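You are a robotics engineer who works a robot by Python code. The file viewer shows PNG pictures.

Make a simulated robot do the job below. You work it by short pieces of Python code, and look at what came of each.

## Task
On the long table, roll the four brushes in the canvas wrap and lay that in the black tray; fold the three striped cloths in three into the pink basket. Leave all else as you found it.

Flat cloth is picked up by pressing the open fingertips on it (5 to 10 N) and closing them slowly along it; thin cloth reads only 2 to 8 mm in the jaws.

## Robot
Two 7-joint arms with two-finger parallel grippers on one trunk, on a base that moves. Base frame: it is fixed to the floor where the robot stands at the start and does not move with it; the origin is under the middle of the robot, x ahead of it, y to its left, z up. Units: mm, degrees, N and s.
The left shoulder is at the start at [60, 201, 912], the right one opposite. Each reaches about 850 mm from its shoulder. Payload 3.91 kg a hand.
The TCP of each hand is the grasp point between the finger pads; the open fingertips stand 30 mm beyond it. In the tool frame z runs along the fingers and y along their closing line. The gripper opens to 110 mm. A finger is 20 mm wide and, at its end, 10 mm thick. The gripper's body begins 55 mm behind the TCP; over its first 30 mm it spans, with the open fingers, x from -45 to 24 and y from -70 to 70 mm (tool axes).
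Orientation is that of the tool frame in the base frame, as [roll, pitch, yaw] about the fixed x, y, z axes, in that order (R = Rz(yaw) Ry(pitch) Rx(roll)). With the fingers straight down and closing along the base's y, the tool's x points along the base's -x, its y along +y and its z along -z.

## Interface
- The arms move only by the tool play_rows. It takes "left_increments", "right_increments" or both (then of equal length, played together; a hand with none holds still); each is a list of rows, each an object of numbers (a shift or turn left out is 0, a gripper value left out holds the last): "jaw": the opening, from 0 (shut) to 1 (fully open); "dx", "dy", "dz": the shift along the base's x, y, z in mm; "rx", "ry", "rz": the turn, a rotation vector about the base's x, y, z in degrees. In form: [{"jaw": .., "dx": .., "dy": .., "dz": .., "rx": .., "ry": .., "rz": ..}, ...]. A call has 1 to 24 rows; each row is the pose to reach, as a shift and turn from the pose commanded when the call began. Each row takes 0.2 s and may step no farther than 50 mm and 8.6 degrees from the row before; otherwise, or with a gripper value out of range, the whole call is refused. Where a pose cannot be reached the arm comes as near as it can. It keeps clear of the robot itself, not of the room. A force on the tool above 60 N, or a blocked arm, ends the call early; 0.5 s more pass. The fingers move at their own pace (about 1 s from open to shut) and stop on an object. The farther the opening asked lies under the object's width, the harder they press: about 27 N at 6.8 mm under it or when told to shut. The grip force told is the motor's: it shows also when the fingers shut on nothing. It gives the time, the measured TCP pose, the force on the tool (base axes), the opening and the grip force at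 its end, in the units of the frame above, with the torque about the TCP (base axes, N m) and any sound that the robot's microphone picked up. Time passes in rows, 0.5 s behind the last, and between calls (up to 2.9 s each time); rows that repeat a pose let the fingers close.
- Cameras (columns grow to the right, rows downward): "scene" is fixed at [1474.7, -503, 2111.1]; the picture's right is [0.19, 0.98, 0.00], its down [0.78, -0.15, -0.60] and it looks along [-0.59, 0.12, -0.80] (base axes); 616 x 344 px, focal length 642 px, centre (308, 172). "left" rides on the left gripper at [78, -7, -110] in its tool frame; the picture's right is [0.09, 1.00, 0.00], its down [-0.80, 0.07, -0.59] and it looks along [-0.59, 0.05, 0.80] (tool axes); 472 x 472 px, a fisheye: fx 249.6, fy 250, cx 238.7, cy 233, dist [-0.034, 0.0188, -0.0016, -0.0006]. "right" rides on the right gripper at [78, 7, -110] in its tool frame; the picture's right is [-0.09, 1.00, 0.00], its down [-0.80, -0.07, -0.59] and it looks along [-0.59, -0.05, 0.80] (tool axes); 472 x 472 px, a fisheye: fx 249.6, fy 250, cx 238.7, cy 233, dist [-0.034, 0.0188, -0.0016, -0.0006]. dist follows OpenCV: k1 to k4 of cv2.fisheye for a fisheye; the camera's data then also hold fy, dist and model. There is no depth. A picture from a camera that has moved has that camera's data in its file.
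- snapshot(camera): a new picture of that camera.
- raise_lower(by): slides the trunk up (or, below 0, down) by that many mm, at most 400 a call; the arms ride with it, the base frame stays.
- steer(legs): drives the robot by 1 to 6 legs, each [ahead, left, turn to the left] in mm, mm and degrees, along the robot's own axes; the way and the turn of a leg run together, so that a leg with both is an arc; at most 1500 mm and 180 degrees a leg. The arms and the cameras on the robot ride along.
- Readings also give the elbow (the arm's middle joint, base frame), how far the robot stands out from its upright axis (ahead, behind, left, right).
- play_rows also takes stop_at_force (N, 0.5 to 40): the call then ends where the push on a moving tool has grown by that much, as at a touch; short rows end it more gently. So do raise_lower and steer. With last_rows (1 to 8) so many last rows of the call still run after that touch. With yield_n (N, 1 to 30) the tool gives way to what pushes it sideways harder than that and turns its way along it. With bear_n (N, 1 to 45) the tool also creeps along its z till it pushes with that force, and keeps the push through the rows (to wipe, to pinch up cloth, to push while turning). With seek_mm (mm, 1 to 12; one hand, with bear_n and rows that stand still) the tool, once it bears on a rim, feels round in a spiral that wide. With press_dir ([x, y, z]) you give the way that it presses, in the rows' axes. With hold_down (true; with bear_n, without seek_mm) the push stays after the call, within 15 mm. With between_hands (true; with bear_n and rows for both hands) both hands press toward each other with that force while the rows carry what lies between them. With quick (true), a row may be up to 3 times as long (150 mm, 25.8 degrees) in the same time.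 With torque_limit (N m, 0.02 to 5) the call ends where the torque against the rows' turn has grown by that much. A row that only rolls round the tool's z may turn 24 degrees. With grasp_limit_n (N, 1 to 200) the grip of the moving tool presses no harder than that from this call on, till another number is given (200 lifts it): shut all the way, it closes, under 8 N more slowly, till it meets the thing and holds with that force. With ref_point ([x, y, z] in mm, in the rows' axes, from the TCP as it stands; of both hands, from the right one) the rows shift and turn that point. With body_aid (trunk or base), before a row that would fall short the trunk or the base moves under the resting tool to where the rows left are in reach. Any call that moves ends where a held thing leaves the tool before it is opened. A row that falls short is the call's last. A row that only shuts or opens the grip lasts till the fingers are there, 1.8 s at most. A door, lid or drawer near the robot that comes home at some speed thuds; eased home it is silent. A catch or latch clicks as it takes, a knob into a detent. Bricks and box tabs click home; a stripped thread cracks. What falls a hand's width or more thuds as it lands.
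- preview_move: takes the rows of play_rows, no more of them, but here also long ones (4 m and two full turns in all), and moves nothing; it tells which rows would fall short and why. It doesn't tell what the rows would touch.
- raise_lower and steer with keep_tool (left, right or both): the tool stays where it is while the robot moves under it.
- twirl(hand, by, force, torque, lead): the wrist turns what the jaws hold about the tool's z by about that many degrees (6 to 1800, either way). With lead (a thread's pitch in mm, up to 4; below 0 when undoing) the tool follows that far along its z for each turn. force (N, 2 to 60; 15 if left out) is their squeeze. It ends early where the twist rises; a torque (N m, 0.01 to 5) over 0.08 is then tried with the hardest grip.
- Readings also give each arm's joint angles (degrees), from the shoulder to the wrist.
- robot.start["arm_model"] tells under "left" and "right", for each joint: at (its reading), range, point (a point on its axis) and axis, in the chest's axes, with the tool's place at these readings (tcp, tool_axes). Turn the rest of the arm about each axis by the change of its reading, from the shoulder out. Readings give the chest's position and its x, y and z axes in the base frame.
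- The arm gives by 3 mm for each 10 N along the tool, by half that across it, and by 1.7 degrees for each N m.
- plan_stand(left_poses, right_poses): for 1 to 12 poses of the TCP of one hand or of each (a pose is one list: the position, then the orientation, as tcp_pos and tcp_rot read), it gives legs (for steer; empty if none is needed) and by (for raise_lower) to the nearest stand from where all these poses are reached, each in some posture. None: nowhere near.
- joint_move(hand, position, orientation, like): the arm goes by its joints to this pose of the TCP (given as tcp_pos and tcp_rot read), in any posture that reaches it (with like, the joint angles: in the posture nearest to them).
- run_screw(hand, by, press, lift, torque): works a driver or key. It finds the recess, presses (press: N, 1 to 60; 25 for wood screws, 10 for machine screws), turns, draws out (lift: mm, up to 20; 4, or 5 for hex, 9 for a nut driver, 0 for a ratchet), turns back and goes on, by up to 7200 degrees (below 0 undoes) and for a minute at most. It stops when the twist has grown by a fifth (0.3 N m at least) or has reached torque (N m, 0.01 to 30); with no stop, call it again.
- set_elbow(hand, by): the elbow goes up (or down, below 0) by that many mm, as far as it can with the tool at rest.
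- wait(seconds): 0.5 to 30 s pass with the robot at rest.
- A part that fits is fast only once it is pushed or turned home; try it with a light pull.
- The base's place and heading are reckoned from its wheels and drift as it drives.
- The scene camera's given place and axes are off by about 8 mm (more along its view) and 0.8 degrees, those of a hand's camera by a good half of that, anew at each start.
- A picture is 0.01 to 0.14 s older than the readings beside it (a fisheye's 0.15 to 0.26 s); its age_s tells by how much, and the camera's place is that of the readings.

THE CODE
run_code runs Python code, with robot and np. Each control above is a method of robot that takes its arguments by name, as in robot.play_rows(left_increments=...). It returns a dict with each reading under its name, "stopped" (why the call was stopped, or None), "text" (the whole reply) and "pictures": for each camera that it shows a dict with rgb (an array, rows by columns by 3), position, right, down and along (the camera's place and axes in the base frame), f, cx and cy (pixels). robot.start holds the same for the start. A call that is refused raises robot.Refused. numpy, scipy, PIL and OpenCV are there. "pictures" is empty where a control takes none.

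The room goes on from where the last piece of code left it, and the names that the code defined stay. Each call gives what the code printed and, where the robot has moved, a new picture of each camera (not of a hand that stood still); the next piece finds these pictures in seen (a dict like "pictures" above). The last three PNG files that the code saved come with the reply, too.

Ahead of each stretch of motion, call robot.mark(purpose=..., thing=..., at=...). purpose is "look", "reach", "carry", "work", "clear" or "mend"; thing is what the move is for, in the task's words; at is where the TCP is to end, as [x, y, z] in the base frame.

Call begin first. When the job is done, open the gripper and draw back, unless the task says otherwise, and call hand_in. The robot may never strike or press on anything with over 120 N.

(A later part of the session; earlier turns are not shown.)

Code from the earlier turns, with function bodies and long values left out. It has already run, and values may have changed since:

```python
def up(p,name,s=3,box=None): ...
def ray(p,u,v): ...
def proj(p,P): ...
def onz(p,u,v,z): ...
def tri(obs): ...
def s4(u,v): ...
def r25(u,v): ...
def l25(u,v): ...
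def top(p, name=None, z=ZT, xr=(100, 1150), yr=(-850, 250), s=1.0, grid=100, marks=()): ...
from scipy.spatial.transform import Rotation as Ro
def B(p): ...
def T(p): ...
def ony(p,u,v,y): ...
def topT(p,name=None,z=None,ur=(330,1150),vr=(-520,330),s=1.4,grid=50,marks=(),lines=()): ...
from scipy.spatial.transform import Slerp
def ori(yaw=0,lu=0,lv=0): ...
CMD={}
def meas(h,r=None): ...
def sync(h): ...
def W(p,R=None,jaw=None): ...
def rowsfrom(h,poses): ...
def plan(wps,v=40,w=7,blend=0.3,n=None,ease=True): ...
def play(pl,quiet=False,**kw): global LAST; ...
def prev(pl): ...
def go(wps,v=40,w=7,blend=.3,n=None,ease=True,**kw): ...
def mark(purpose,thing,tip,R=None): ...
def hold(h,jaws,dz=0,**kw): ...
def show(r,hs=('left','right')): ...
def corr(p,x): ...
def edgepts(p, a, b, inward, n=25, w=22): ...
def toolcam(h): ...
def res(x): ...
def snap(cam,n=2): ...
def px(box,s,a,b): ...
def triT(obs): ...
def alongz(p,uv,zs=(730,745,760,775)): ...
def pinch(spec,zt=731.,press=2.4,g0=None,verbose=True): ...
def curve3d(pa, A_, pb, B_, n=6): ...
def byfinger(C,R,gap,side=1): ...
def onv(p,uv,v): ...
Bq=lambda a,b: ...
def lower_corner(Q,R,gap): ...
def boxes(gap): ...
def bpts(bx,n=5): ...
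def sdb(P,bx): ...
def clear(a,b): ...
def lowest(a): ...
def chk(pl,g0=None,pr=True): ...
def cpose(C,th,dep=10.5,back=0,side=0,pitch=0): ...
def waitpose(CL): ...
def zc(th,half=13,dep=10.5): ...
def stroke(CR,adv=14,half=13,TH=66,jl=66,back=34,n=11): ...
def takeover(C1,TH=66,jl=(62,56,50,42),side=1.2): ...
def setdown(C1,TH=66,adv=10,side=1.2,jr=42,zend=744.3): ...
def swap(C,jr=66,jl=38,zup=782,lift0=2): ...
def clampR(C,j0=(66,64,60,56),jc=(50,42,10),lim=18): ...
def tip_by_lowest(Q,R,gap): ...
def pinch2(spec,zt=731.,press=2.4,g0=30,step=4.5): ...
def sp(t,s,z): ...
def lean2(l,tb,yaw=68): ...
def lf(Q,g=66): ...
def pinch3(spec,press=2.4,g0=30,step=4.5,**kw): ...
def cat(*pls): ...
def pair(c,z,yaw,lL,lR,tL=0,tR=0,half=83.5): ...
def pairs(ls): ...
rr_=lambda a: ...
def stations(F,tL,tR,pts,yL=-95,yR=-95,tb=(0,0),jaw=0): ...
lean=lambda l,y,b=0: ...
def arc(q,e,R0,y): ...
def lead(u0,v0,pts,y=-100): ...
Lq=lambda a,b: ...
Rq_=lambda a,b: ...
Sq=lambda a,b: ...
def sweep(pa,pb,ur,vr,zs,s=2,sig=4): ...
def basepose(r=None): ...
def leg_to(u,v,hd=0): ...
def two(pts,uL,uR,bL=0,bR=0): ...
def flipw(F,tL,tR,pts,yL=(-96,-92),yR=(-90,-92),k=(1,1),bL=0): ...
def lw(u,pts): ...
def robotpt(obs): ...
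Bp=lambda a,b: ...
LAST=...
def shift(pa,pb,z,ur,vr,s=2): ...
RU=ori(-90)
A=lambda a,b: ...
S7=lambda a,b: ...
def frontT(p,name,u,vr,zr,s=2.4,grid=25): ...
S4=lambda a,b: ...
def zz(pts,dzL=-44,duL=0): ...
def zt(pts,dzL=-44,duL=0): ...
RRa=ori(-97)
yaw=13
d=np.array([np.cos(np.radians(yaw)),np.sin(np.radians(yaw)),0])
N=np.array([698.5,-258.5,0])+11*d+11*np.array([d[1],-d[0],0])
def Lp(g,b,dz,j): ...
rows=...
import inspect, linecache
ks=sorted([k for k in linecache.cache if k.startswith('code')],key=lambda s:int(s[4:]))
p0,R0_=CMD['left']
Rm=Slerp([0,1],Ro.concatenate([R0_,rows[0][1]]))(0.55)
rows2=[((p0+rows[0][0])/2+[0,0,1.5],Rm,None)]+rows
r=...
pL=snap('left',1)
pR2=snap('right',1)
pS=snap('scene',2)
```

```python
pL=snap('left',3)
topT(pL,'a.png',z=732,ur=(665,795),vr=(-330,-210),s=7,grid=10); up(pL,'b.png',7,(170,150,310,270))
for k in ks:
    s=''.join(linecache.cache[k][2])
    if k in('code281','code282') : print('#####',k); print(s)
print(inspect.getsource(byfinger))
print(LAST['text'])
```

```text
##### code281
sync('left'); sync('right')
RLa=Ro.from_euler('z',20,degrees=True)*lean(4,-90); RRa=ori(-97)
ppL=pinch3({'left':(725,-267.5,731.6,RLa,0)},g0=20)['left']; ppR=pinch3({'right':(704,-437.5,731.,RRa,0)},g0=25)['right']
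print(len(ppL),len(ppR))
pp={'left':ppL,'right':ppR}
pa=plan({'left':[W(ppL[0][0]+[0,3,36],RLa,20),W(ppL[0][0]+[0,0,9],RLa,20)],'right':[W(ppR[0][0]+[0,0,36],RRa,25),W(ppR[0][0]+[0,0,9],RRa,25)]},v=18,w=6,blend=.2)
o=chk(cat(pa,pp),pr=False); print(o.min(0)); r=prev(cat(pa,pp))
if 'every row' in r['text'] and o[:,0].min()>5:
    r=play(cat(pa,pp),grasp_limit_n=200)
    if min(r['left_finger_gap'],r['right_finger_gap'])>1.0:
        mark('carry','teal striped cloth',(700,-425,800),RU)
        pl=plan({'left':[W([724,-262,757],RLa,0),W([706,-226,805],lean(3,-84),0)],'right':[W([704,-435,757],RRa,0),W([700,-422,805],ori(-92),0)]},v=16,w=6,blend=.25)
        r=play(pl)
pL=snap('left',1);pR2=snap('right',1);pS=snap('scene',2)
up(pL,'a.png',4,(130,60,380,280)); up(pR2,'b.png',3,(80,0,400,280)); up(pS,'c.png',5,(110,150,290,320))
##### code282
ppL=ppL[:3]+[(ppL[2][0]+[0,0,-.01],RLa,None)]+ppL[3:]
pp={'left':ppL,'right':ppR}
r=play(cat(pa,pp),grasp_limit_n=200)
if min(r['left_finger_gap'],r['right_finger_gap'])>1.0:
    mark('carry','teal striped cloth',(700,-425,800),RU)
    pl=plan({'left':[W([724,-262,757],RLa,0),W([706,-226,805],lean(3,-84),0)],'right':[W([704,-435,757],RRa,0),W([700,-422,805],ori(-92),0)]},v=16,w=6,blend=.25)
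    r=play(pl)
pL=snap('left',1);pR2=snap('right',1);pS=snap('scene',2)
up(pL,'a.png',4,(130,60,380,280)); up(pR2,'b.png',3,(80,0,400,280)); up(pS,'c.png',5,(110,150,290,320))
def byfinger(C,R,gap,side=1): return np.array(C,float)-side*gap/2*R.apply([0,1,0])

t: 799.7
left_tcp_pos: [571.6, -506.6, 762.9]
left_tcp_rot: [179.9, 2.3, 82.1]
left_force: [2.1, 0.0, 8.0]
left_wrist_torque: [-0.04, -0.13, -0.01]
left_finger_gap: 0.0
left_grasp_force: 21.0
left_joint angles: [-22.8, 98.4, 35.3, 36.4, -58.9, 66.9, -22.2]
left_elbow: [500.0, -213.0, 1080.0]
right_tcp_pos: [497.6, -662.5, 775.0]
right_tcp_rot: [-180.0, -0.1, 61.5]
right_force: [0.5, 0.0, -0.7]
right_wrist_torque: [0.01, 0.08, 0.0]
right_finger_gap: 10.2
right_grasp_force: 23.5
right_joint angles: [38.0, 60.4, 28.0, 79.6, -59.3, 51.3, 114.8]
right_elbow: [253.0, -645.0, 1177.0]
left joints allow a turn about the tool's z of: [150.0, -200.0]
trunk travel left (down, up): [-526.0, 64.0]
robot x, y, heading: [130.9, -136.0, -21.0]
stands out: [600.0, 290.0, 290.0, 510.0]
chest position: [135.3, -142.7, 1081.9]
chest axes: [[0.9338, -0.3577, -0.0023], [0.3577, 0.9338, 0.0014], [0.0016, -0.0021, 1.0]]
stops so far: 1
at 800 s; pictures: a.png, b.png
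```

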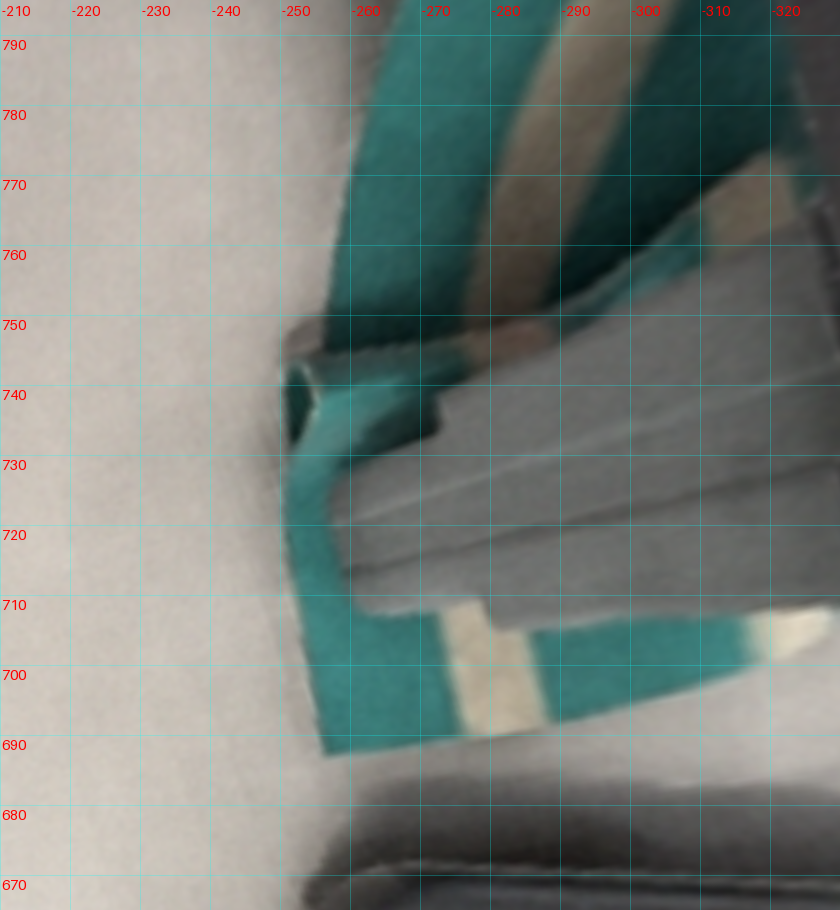

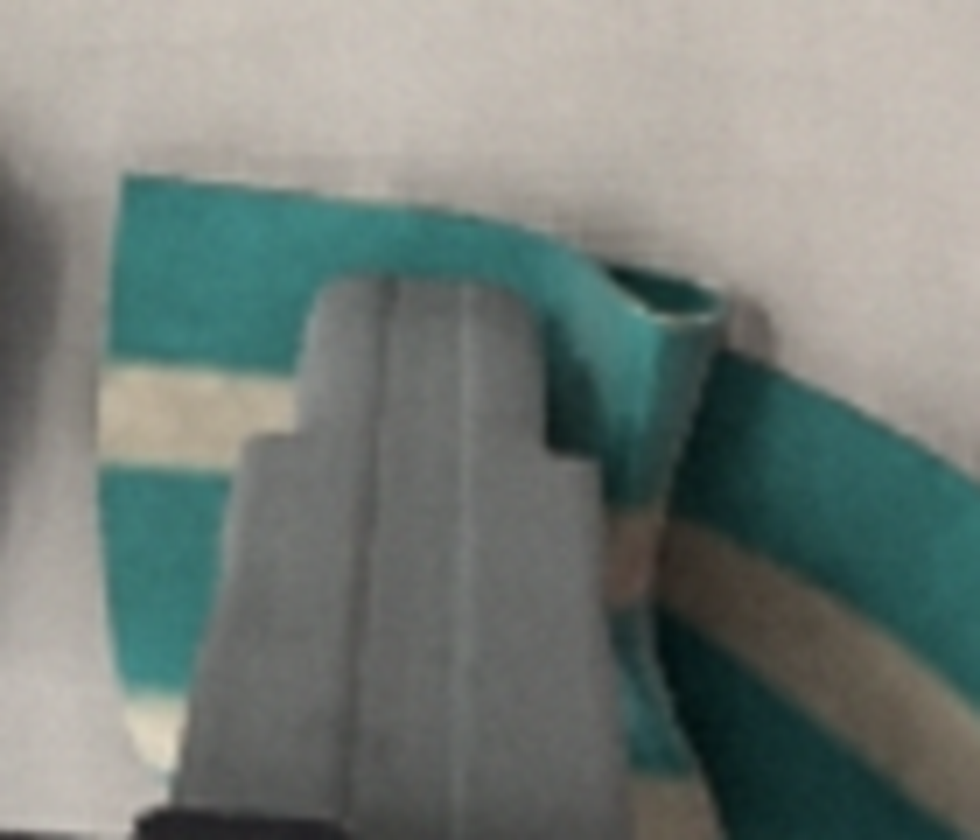

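```python
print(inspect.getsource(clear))
topT(pL,'a.png',z=745,ur=(640,760),vr=(-330,-210),s=7,grid=10)
for yaw in (15,-165):
    Rv=lean(0,yaw,2)
    hd=np.array([np.cos(np.radians(-76)),np.sin(np.radians(-76)),0])
    c=np.array([696.5,-263,731])+17*hd
    for dv,dz,l in ((0,0,0),(-6,0,-8),(-10,0,-12),(-10,20,-12)):
        Rr=lean(l,-97)
        print(yaw,dv,dz,l,c.round(1),round(clear((c,Rv,24),(CMD['right'][0]+[0,dv,dz],Rr,10)),1))
    pa=plan({'left':[W(CMD['left'][0]+[0,3,28],CMD['left'][1],0),W(c+[0,6,28],Rv,24),W(c+[0,0,8],Rv,24)]},v=18,w=8,blend=.3)
    chk(pa); r=prev(pa)
```

```text
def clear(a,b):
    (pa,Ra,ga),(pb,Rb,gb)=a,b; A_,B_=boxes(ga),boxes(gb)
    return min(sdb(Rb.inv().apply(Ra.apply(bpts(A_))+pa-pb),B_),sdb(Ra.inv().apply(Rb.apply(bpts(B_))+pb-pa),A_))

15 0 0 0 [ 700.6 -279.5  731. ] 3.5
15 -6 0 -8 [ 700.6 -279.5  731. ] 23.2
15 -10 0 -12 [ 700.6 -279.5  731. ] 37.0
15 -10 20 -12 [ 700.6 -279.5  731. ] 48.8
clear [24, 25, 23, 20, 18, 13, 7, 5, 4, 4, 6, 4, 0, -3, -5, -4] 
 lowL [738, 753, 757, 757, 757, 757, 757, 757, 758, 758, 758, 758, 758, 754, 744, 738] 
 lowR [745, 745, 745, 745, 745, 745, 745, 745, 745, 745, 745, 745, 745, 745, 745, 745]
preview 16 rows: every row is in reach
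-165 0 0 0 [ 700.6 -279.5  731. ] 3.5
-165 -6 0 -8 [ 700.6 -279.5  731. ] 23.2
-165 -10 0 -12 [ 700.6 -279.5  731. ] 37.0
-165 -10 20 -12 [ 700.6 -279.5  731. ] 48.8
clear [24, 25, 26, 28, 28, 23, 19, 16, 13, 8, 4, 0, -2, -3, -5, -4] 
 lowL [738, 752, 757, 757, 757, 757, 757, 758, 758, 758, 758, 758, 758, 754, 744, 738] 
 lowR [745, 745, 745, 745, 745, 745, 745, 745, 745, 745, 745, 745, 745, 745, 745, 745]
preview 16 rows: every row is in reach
at 800 s; pictures: scene, a.png
```

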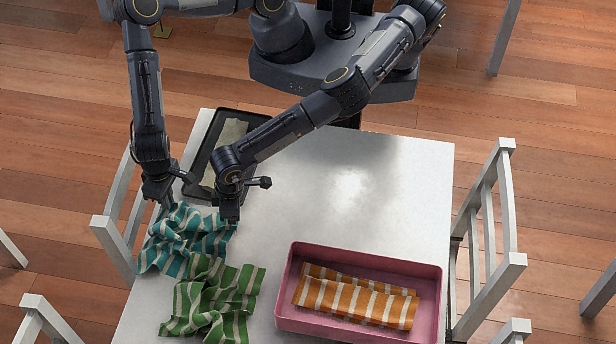

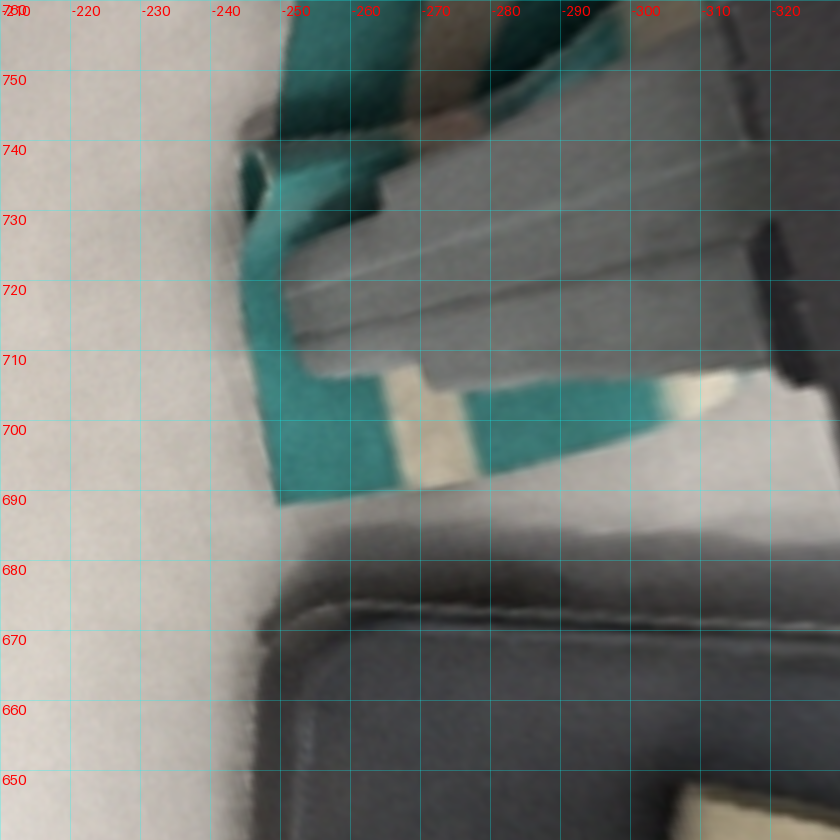

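```python
sync('left')
Rv=lean(0,14,2); hd=np.array([np.cos(np.radians(-76)),np.sin(np.radians(-76)),0]); c=np.array([696.5,-263,731])+17*hd
Rr=lean(-4,-97); RL0=CMD['left'][1]
mid=Slerp([0,1],Ro.concatenate([RL0,Rv]))
pa=plan({'left':[W(CMD['left'][0]+[-2,1,12],mid(.06),0),W([704,-270,756],mid(.35),24),W(c+[0,3,20],mid(.92),24),W(c+[0,0,11],Rv,24)],
         'right':[W([704,-438,751],RRa,0),W([704,-440,768],lean(-2,-97),0),W([704,-442,785],Rr,0),W([704,-442,786],Rr,0)]},v=18,w=8,blend=.3)
o=chk(pa); r=prev(pa)
print(clear((c+[0,0,-2],Rv,24),(pa['right'][-1][0],Rr,10)))
if 'every row' in r['text'] and o[:,0].min()>8:
    mark('mend','teal striped cloth',c,Rv)
    r=play(pa)
    pL=snap('left',3);pR2=snap('right',1)
    topT(pL,'a.png',z=731.5,ur=(665,795),vr=(-340,-220),s=7,grid=10); up(pR2,'b.png',3,(80,0,400,280)); up(pL,'c.png',4,(130,60,380,280))
```

```text
clear [23, 22, 21, 21, 17, 15, 17, 21, 25, 30, 31, 28, 25] 
 lowL [741, 747, 751, 754, 755, 754, 754, 753, 752, 751, 749, 745, 741] 
 lowR [749, 755, 760, 765, 769, 771, 774, 776, 779, 781, 784, 785, 785]
preview 13 rows: every row is in reach
25.404530513123035
L tip [ 697.7 -279.9  737.8] lean [-1.9  0.1] F [0.  0.2 0. ] gap 24.6 g 0.1 j [-28, 96, 26, 39, -51, 65, 71]
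R tip [ 703.9 -442.5  785.7] lean [ 0.4 -3.9] F [ 0.2  0.1 -0.2] gap 10.2 g 23.6 j [41, 57, 33, 79, -54, 56, 109]
  | stops so far: 1
at 803 s; pictures: scene, right, left, a.png, b.png, c.png
```

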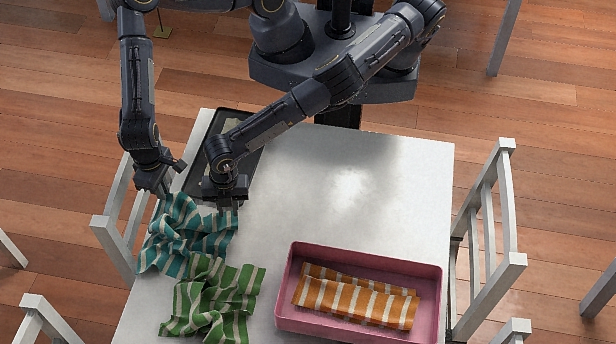

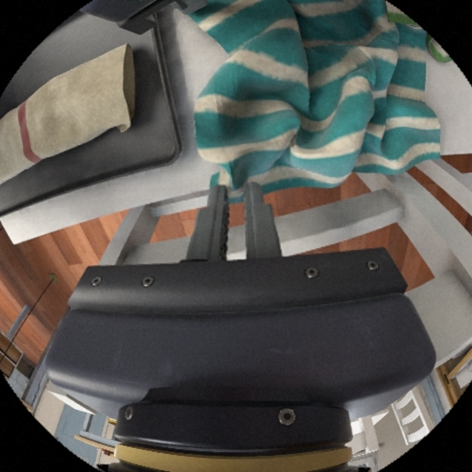

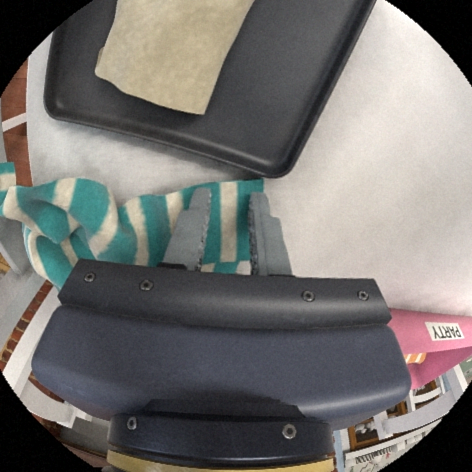

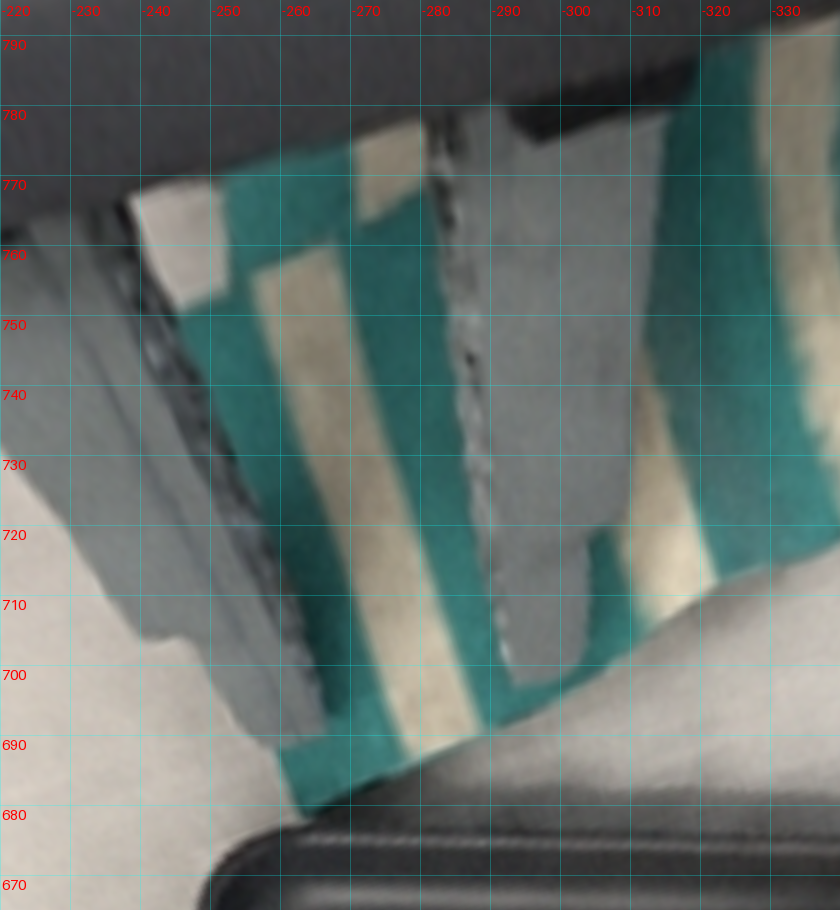

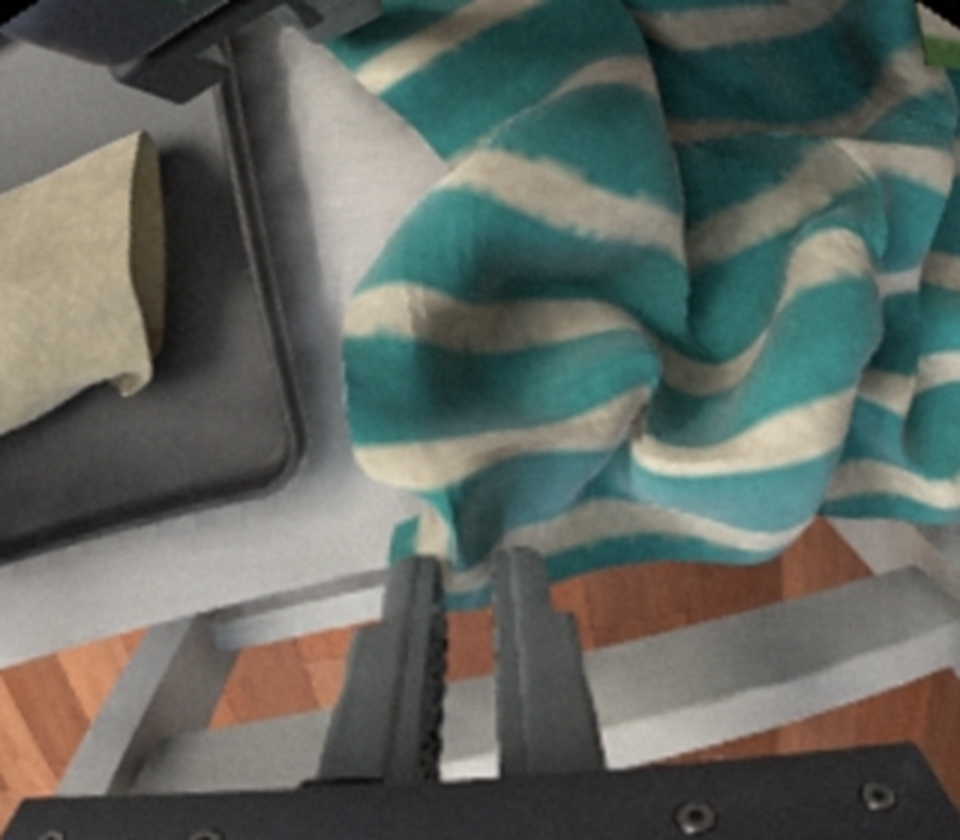

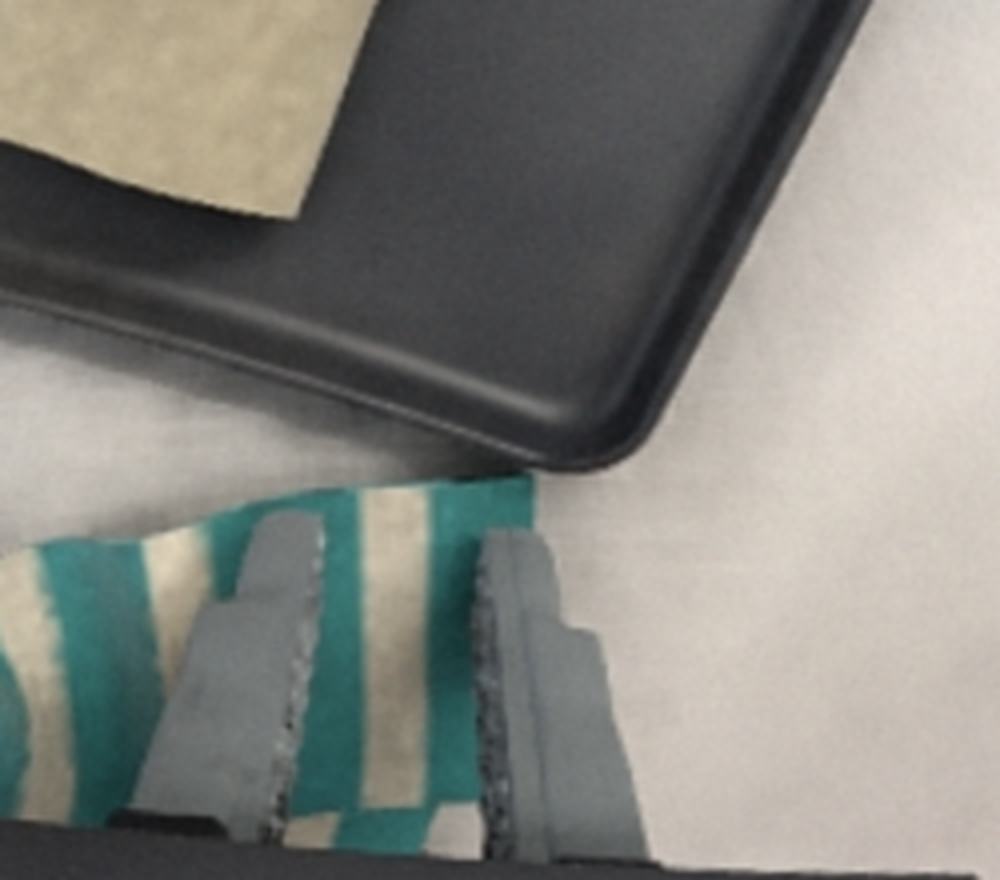

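```python
sync('left')
Rv=lean(0,19,1.5)
pp=pinch3({'left':(697.8,-282.6,731.,Rv,0)},g0=24.6,step=4)
for q in pp['left']: print(q[0].round(1),q[2])
r=play(pp,grasp_limit_n=200)
if r['left_finger_gap']>1.0:
    mark('carry','teal striped cloth',(700,-425,815),RU)
    p=CMD['left'][0]
    pl=plan({'left':[W(np.r_[p[:2]+[2,3],762],Rv,0),W([702,-232,815],lean(0,8,2),0)],'right':[W([703,-440,793],Rr,0),W([700,-428,815],ori(-92),0)]},v=16,w=6,blend=.25)
    chk(pl); r=play(pl)
pL=snap('left',1);pR2=snap('right',1);pS=snap('scene',2)
up(pL,'a.png',4,(110,100,360,320)); up(pR2,'b.png',3,(80,0,400,280)); up(pS,'c.png',5,(110,150,290,320))
```

```text
[ 697.8 -282.6  733. ] None
[ 697.8 -282.6  730.2] None
[ 697.8 -282.6  728.6] None
[ 697.8 -282.6  728.6] 20.733333333333334
[ 697.8 -282.6  728.6] 16.866666666666667
[ 697.8 -282.6  728.5] 13.0
[ 697.8 -282.6  728.5] 0
[ 697.8 -282.6  728.5] 0
L tip [ 698.5 -282.7  731.7] lean [-1.9  0.3] F [-1.2  0.7  7.3] gap 9.0 g 16.5 j [-28, 97, 26, 38, -50, 64, 76]
R tip [ 703.6 -442.5  785.7] lean [ 0.4 -3.9] F [ 0.3  0.1 -0.3] gap 10.2 g 24.0 j [41, 57, 33, 79, -54, 56, 109]
  | stops so far: 1
clear [21, 21, 22, 22, 19, 20, 26, 30, 32] 
 lowL [736, 749, 762, 773, 783, 794, 804, 811, 815] 
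 lowR [787, 790, 793, 797, 802, 806, 810, 813, 815]
L tip [ 701.7 -231.8  814.9] lean [-1.7  0.1] F [-0.   0.1 -0.1] gap 1.9 g 27.3 j [-23, 81, 26, 55, -50, 66, 67]
R tip [ 699.1 -428.2  814.8] lean [ 0. -0.] F [ 0.3  0.2 -0.4] gap 10.2 g 23.5 j [38, 52, 32, 84, -56, 57, 110]
  | stops so far: 1
at 808 s; pictures: scene, right, left, a.png, b.png, c.png
```

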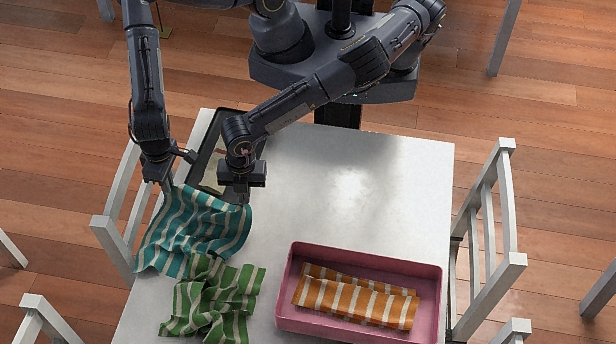

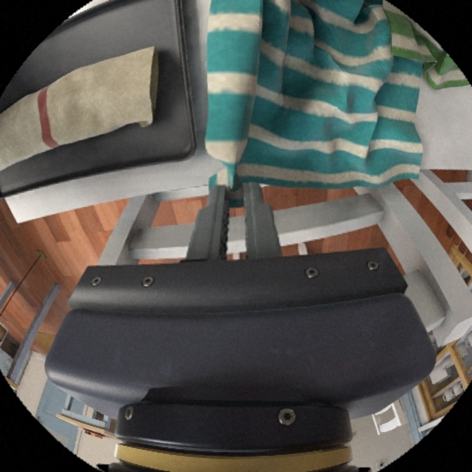

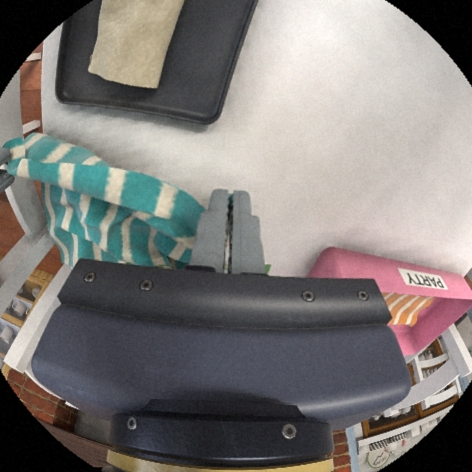

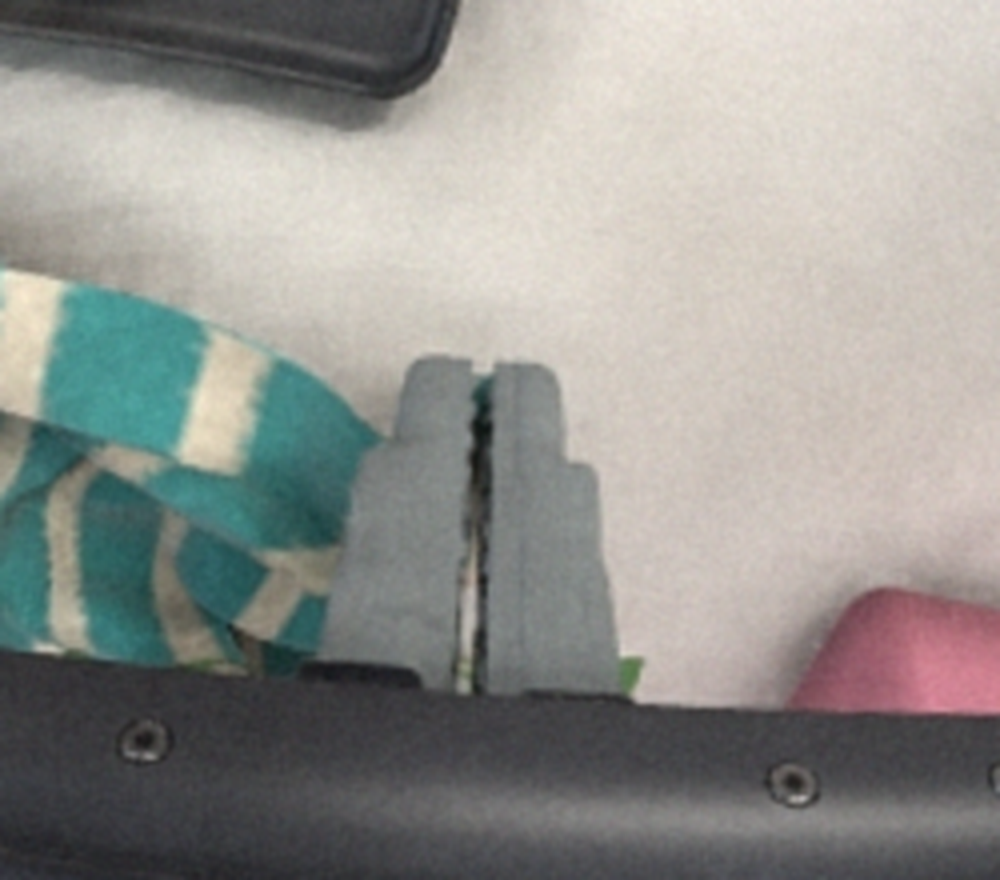

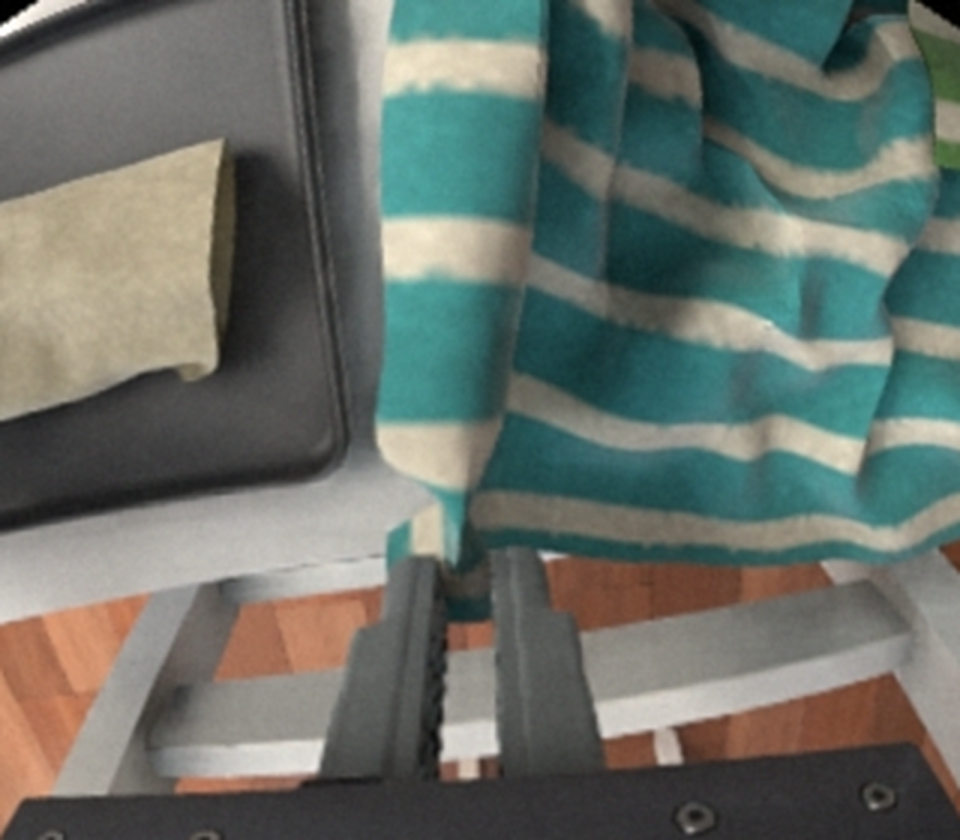

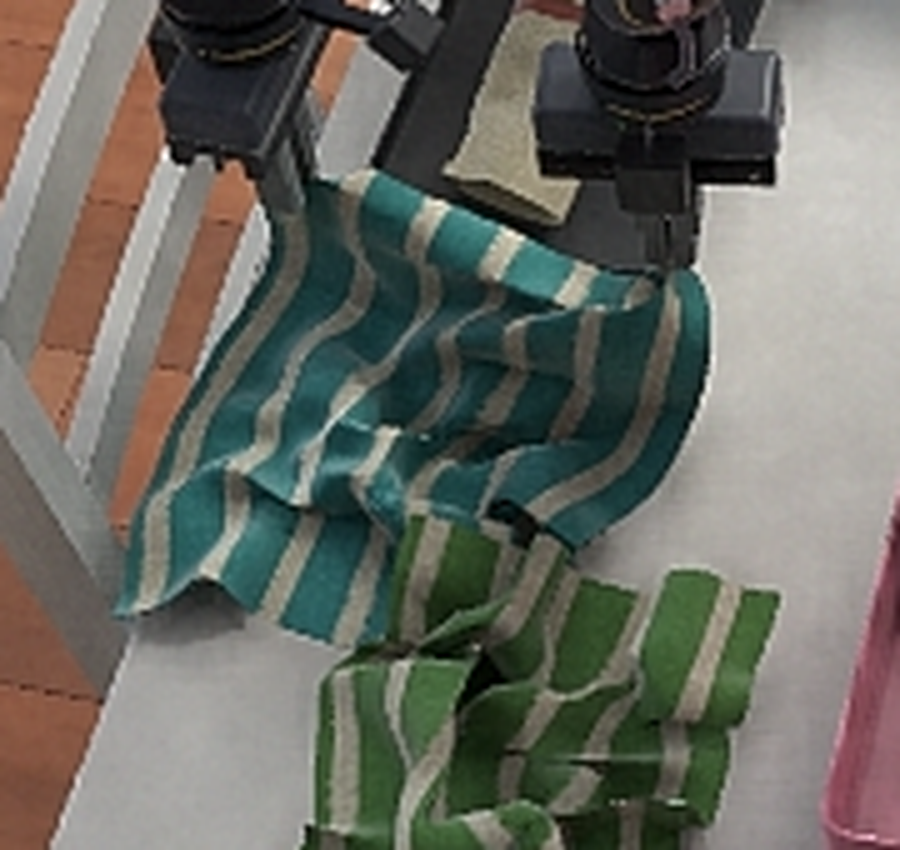

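```python
mark('carry','teal striped cloth',(690,-290,1085),lean(0,-90,12))
pl=plan({'left':[W([680,-200,880],lean(0,4,4),0),W([672,-150,970],lean(0,0,8),0),W([690,-62,1085],lean(0,0,12),0)],
         'right':[W([680,-410,880],lean(0,-90,4),0),W([672,-370,970],lean(0,-90,8),0),W([690,-290,1085],lean(0,-90,12),0)]},v=20,w=6,blend=.5)
o=chk(pl,pr=False); print(o.min(0),len(pl['left'])); r=prev(pl)
if 'every row' in r['text'] and o[:,0].min()>8: r=play(pl)
pL=snap('left',1);pR2=snap('right',1);pS=snap('scene',4)
up(pL,'a.png',2); up(pR2,'b.png',2); frontT(pS,'c.png',690,(-360,20),(720,1130))
```

```text
[ 34.42204716 823.79103447 824.08993971] 18
preview 18 rows: every row is in reach
L tip [ 690.   -61.4 1085. ] lean [-11.9   0.1] F [ 0.7  0.1 -0.2] gap 1.9 g 27.1 j [-9, 38, 37, 79, -46, 78, 52]
R tip [ 689.9 -289.8 1084.8] lean [-11.8  -0.1] F [-0.   0.3 -0.6] gap 0.0 g 21.0 j [24, 25, 47, 88, -43, 74, 121]
  | stops so far: 1 stopped in row 18 (right hand): the held thing left the tool; the commanded pose is now the measured one
at 815 s; pictures: scene, right, left, a.png, b.png, c.png
```

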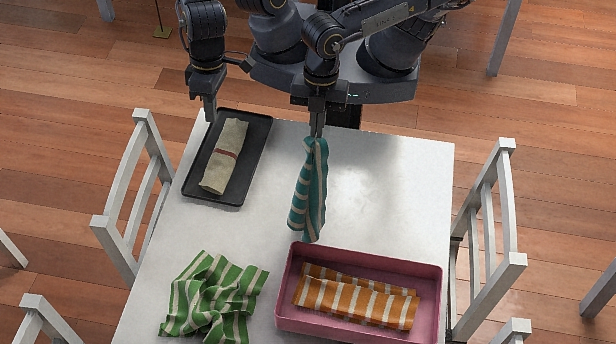

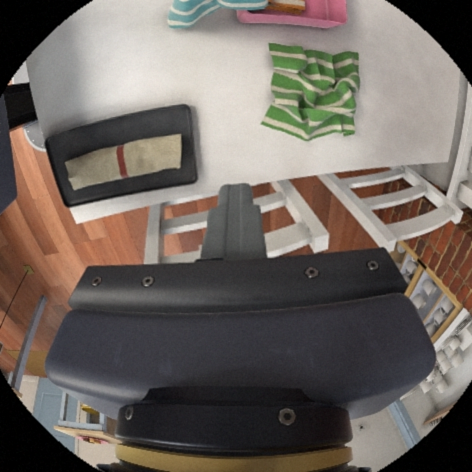

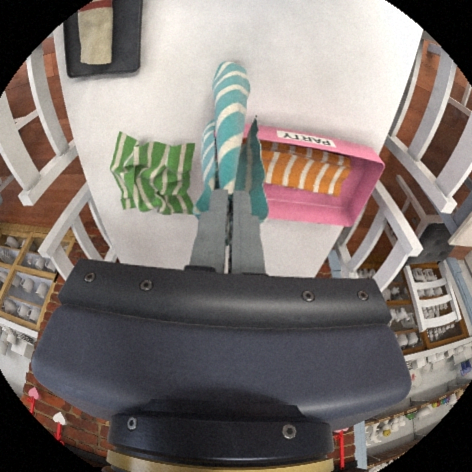

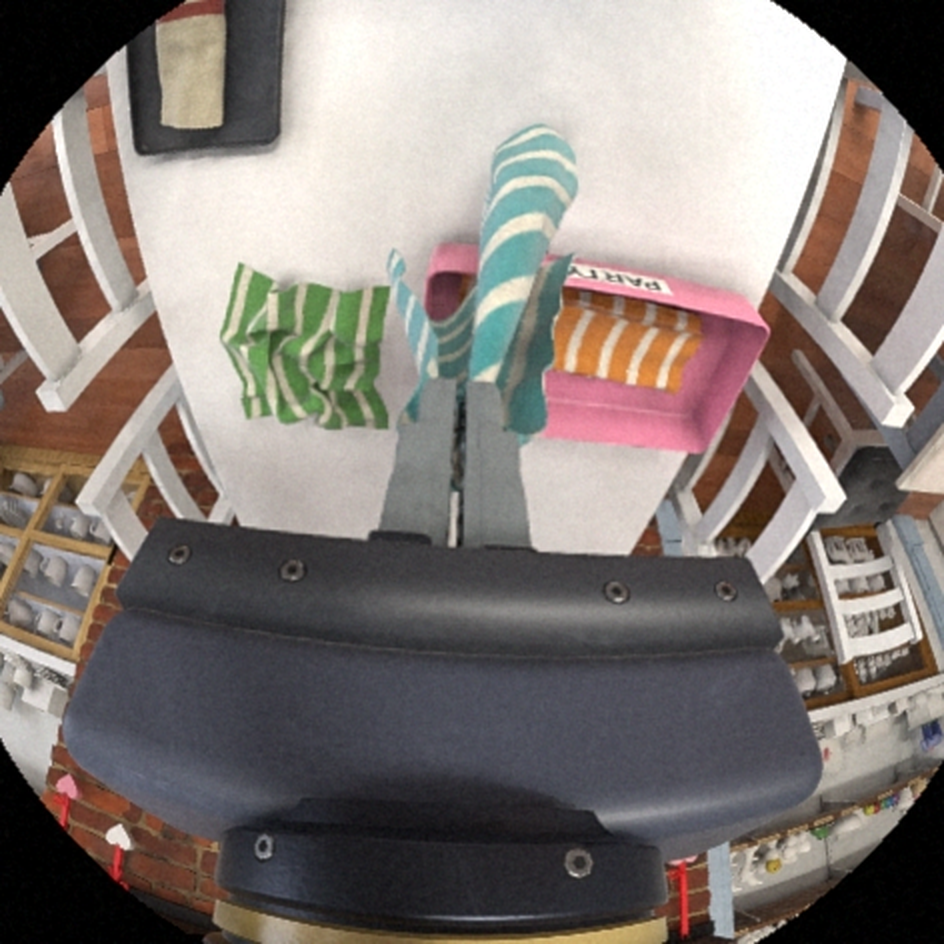

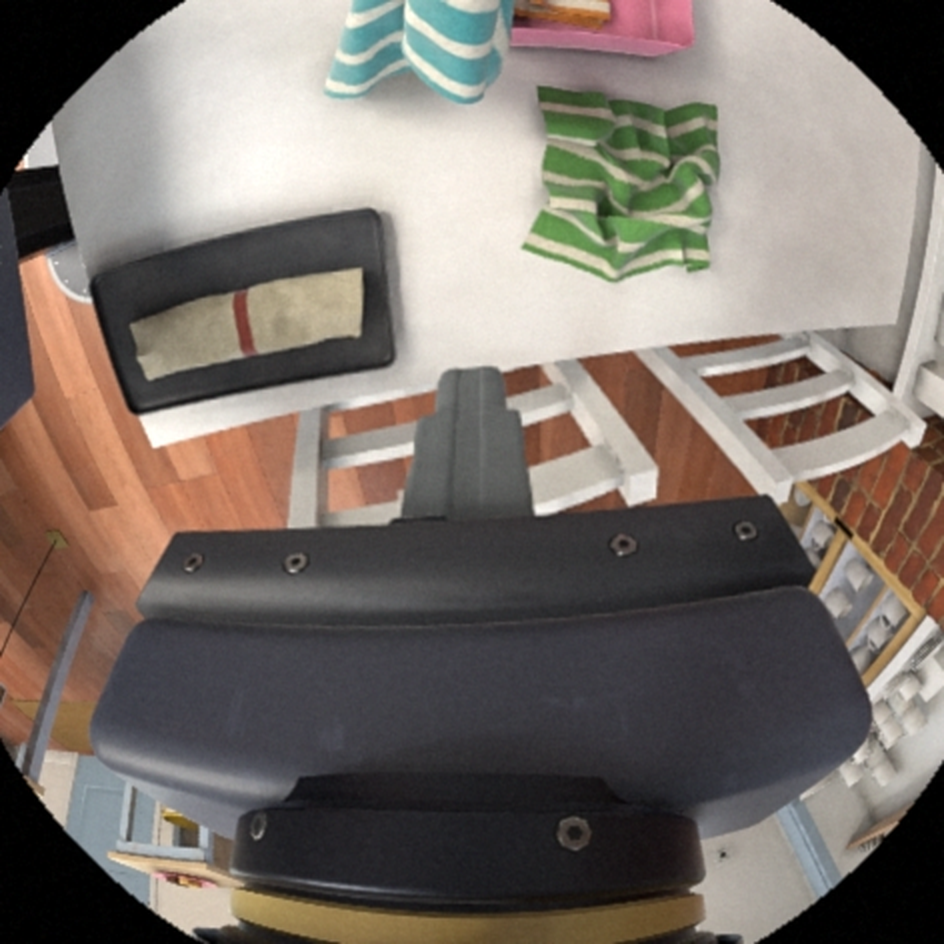

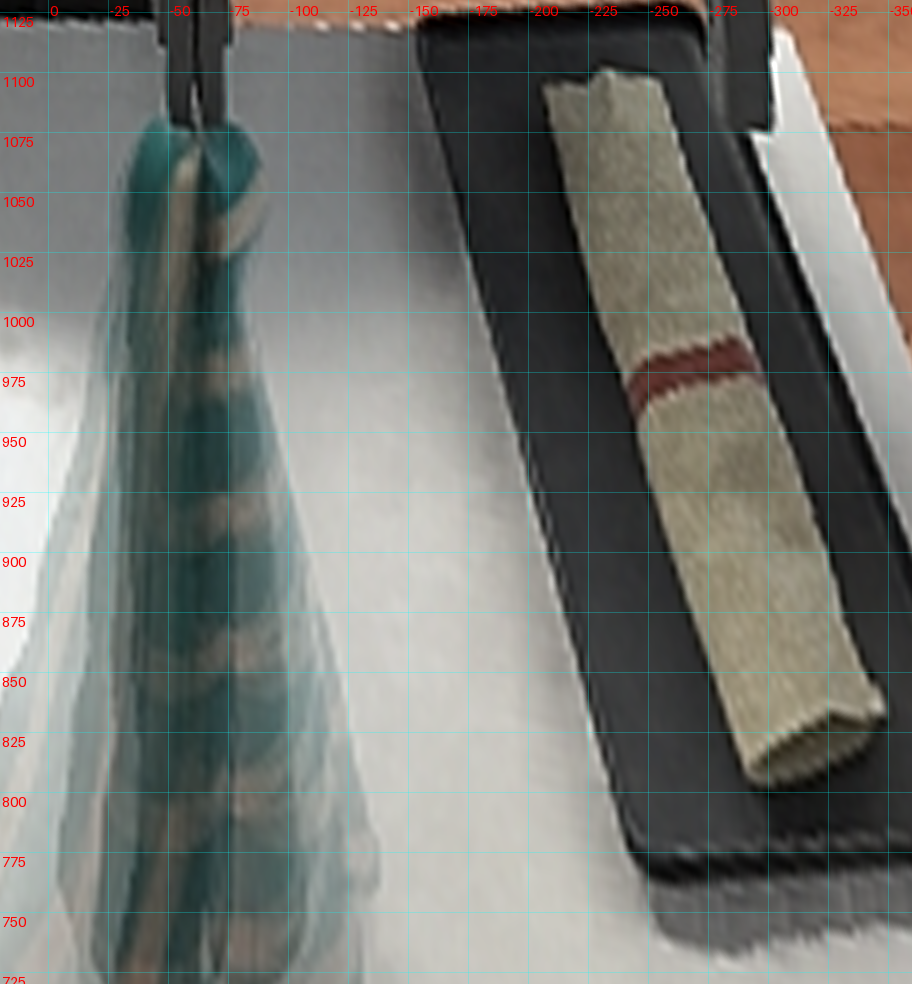

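```python
sync('left'); sync('right')
pL=snap('left',1);pR2=snap('right',1);pS=snap('scene',1)
pL2=snap('left',1);pS2=snap('scene',1)
up(pL,'a.png',5,(150,40,310,240)); up(pR2,'b.png',5,(130,0,300,80)); 
im=np.concatenate([pS['rgb'][120:260,270:350],pS2['rgb'][120:260,270:350]],1); up(im,'c.png',7)
print(np.abs(pL['rgb'].astype(int)-pL2['rgb']).mean(2)[40:240,150:310].max())
```

```text
94.0
at 819 s; pictures: a.png, b.png, c.png
```

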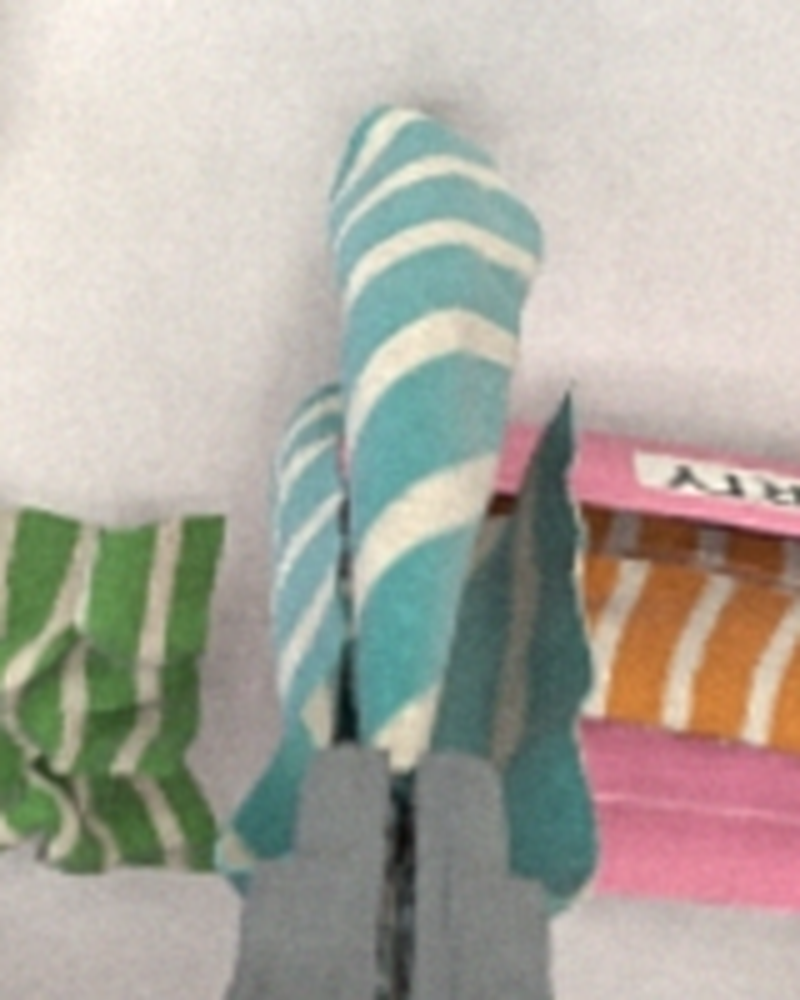

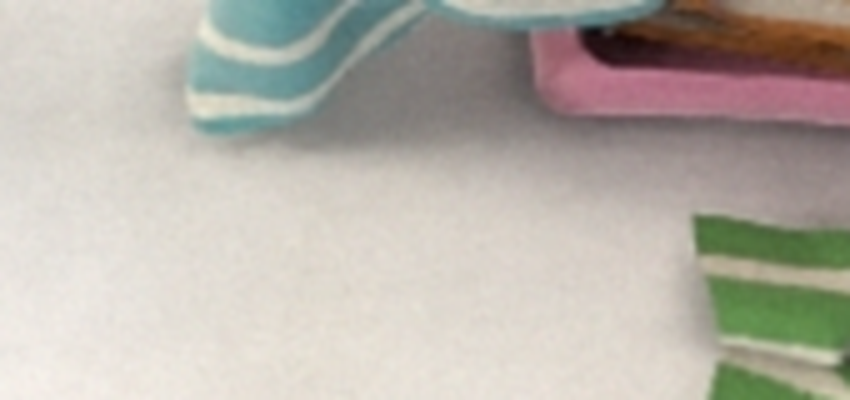

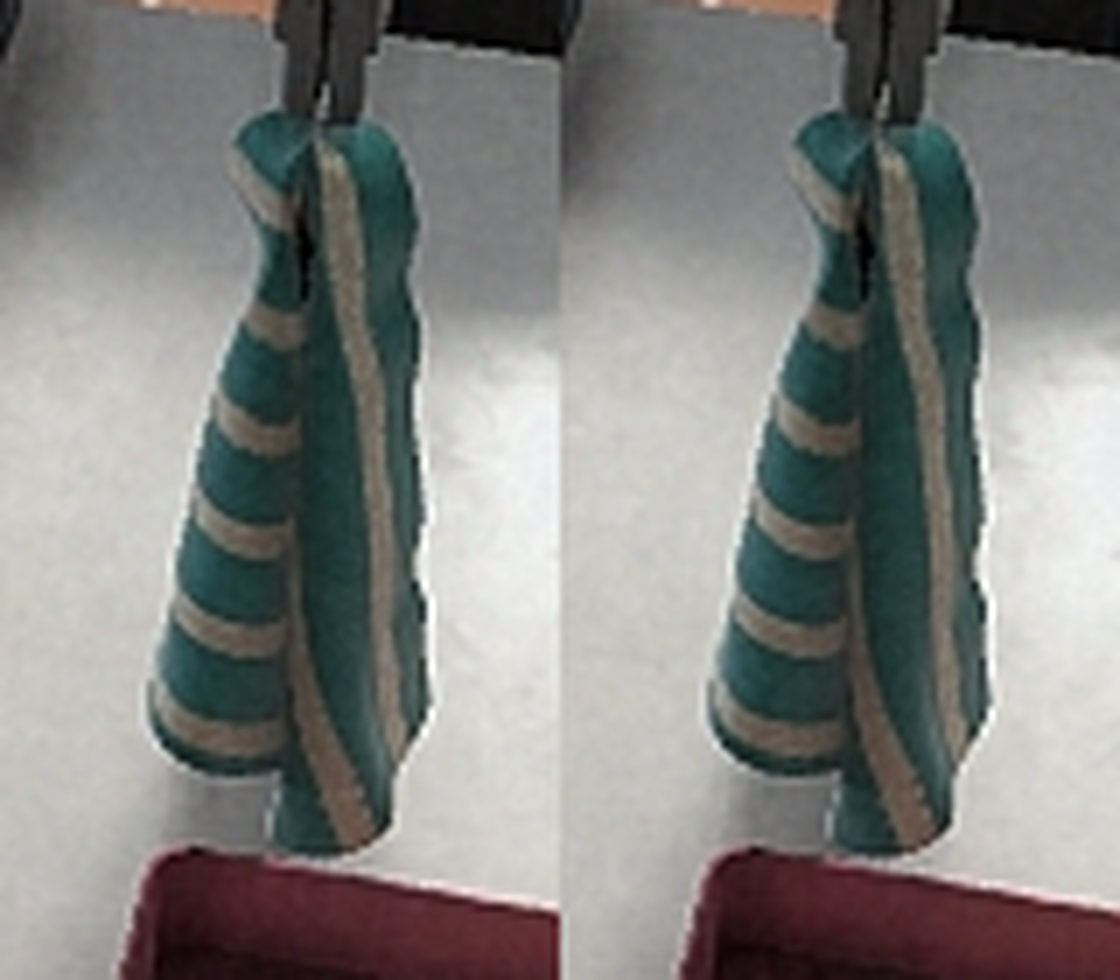

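```python
def rayT(p,u,v):
    a=T(onz(p,u,v,700.)); o=T(p['position']); d=a-o; return o,d/np.linalg.norm(d)
def onsph(p,uv,C,r):
    o,d=rayT(p,*uv); b=d@(o-C); t=-b+np.sqrt(b*b-((o-C)@(o-C)-r*r)); return (o+t*d).round(1)
A=CMD['left'][0]; f5=lambda a,b:(150+a/5-.4,40+b/5-.4)
for nm,uv,rr in (('B',f5(338,385),(245,260)),('bulge',f5(275,460),(250,270)),('D',f5(570,385),(300,315)),('cone',f5(390,105),(340,370)),('coneR',f5(332,200),(300,330))):
    print(nm,[onsph(pL,uv,A,x) for x in rr])
f7=lambda a,b:(270+a/7-.43,120+b/7-.43)
for nm,uv,rr in (('flap r',f7(148,700),(250,270)),('flap bottom',f7(240,775),(260,280)),('far cone',f7(330,855),(300,330)),('D',f7(428,710),(300,315))):
    print('S',nm,[onsph(pS,uv,A,x) for x in rr])
print('R',T(pR2['position']))
```

```text
B [array([730.2, -88.5, 844.9]), array([736. , -89.5, 830.7])]
bulge [array([ 756.4, -106.8,  848.3]), array([ 765.2, -109. ,  830.1])]
D [array([742.3, -11.9, 793.8]), array([747.7, -10.2, 779.7])]
cone [array([654. , -84.3, 747.7]), array([658.7, -85.8, 717.2])]
coneR [array([683.3, -98.8, 787.5]), array([ 690.4, -101.4,  757.5])]
S flap r [array([ 757.1, -103. ,  847.9]), array([ 741.9, -106.3,  823.9])]
S flap bottom [array([775. , -68.3, 839.4]), array([759.2, -71. , 813.9])]
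S far cone [array([775.2, -36.8, 798.5]), array([753.3, -39.8, 761.9])]
S D [array([705.1, -14.2, 789.2]), array([695. , -15.2, 773.5])]
R [ 667.70925924 -216.21662627 1227.89741956]
at 819 s; pictures: none, as the robot has not moved
```

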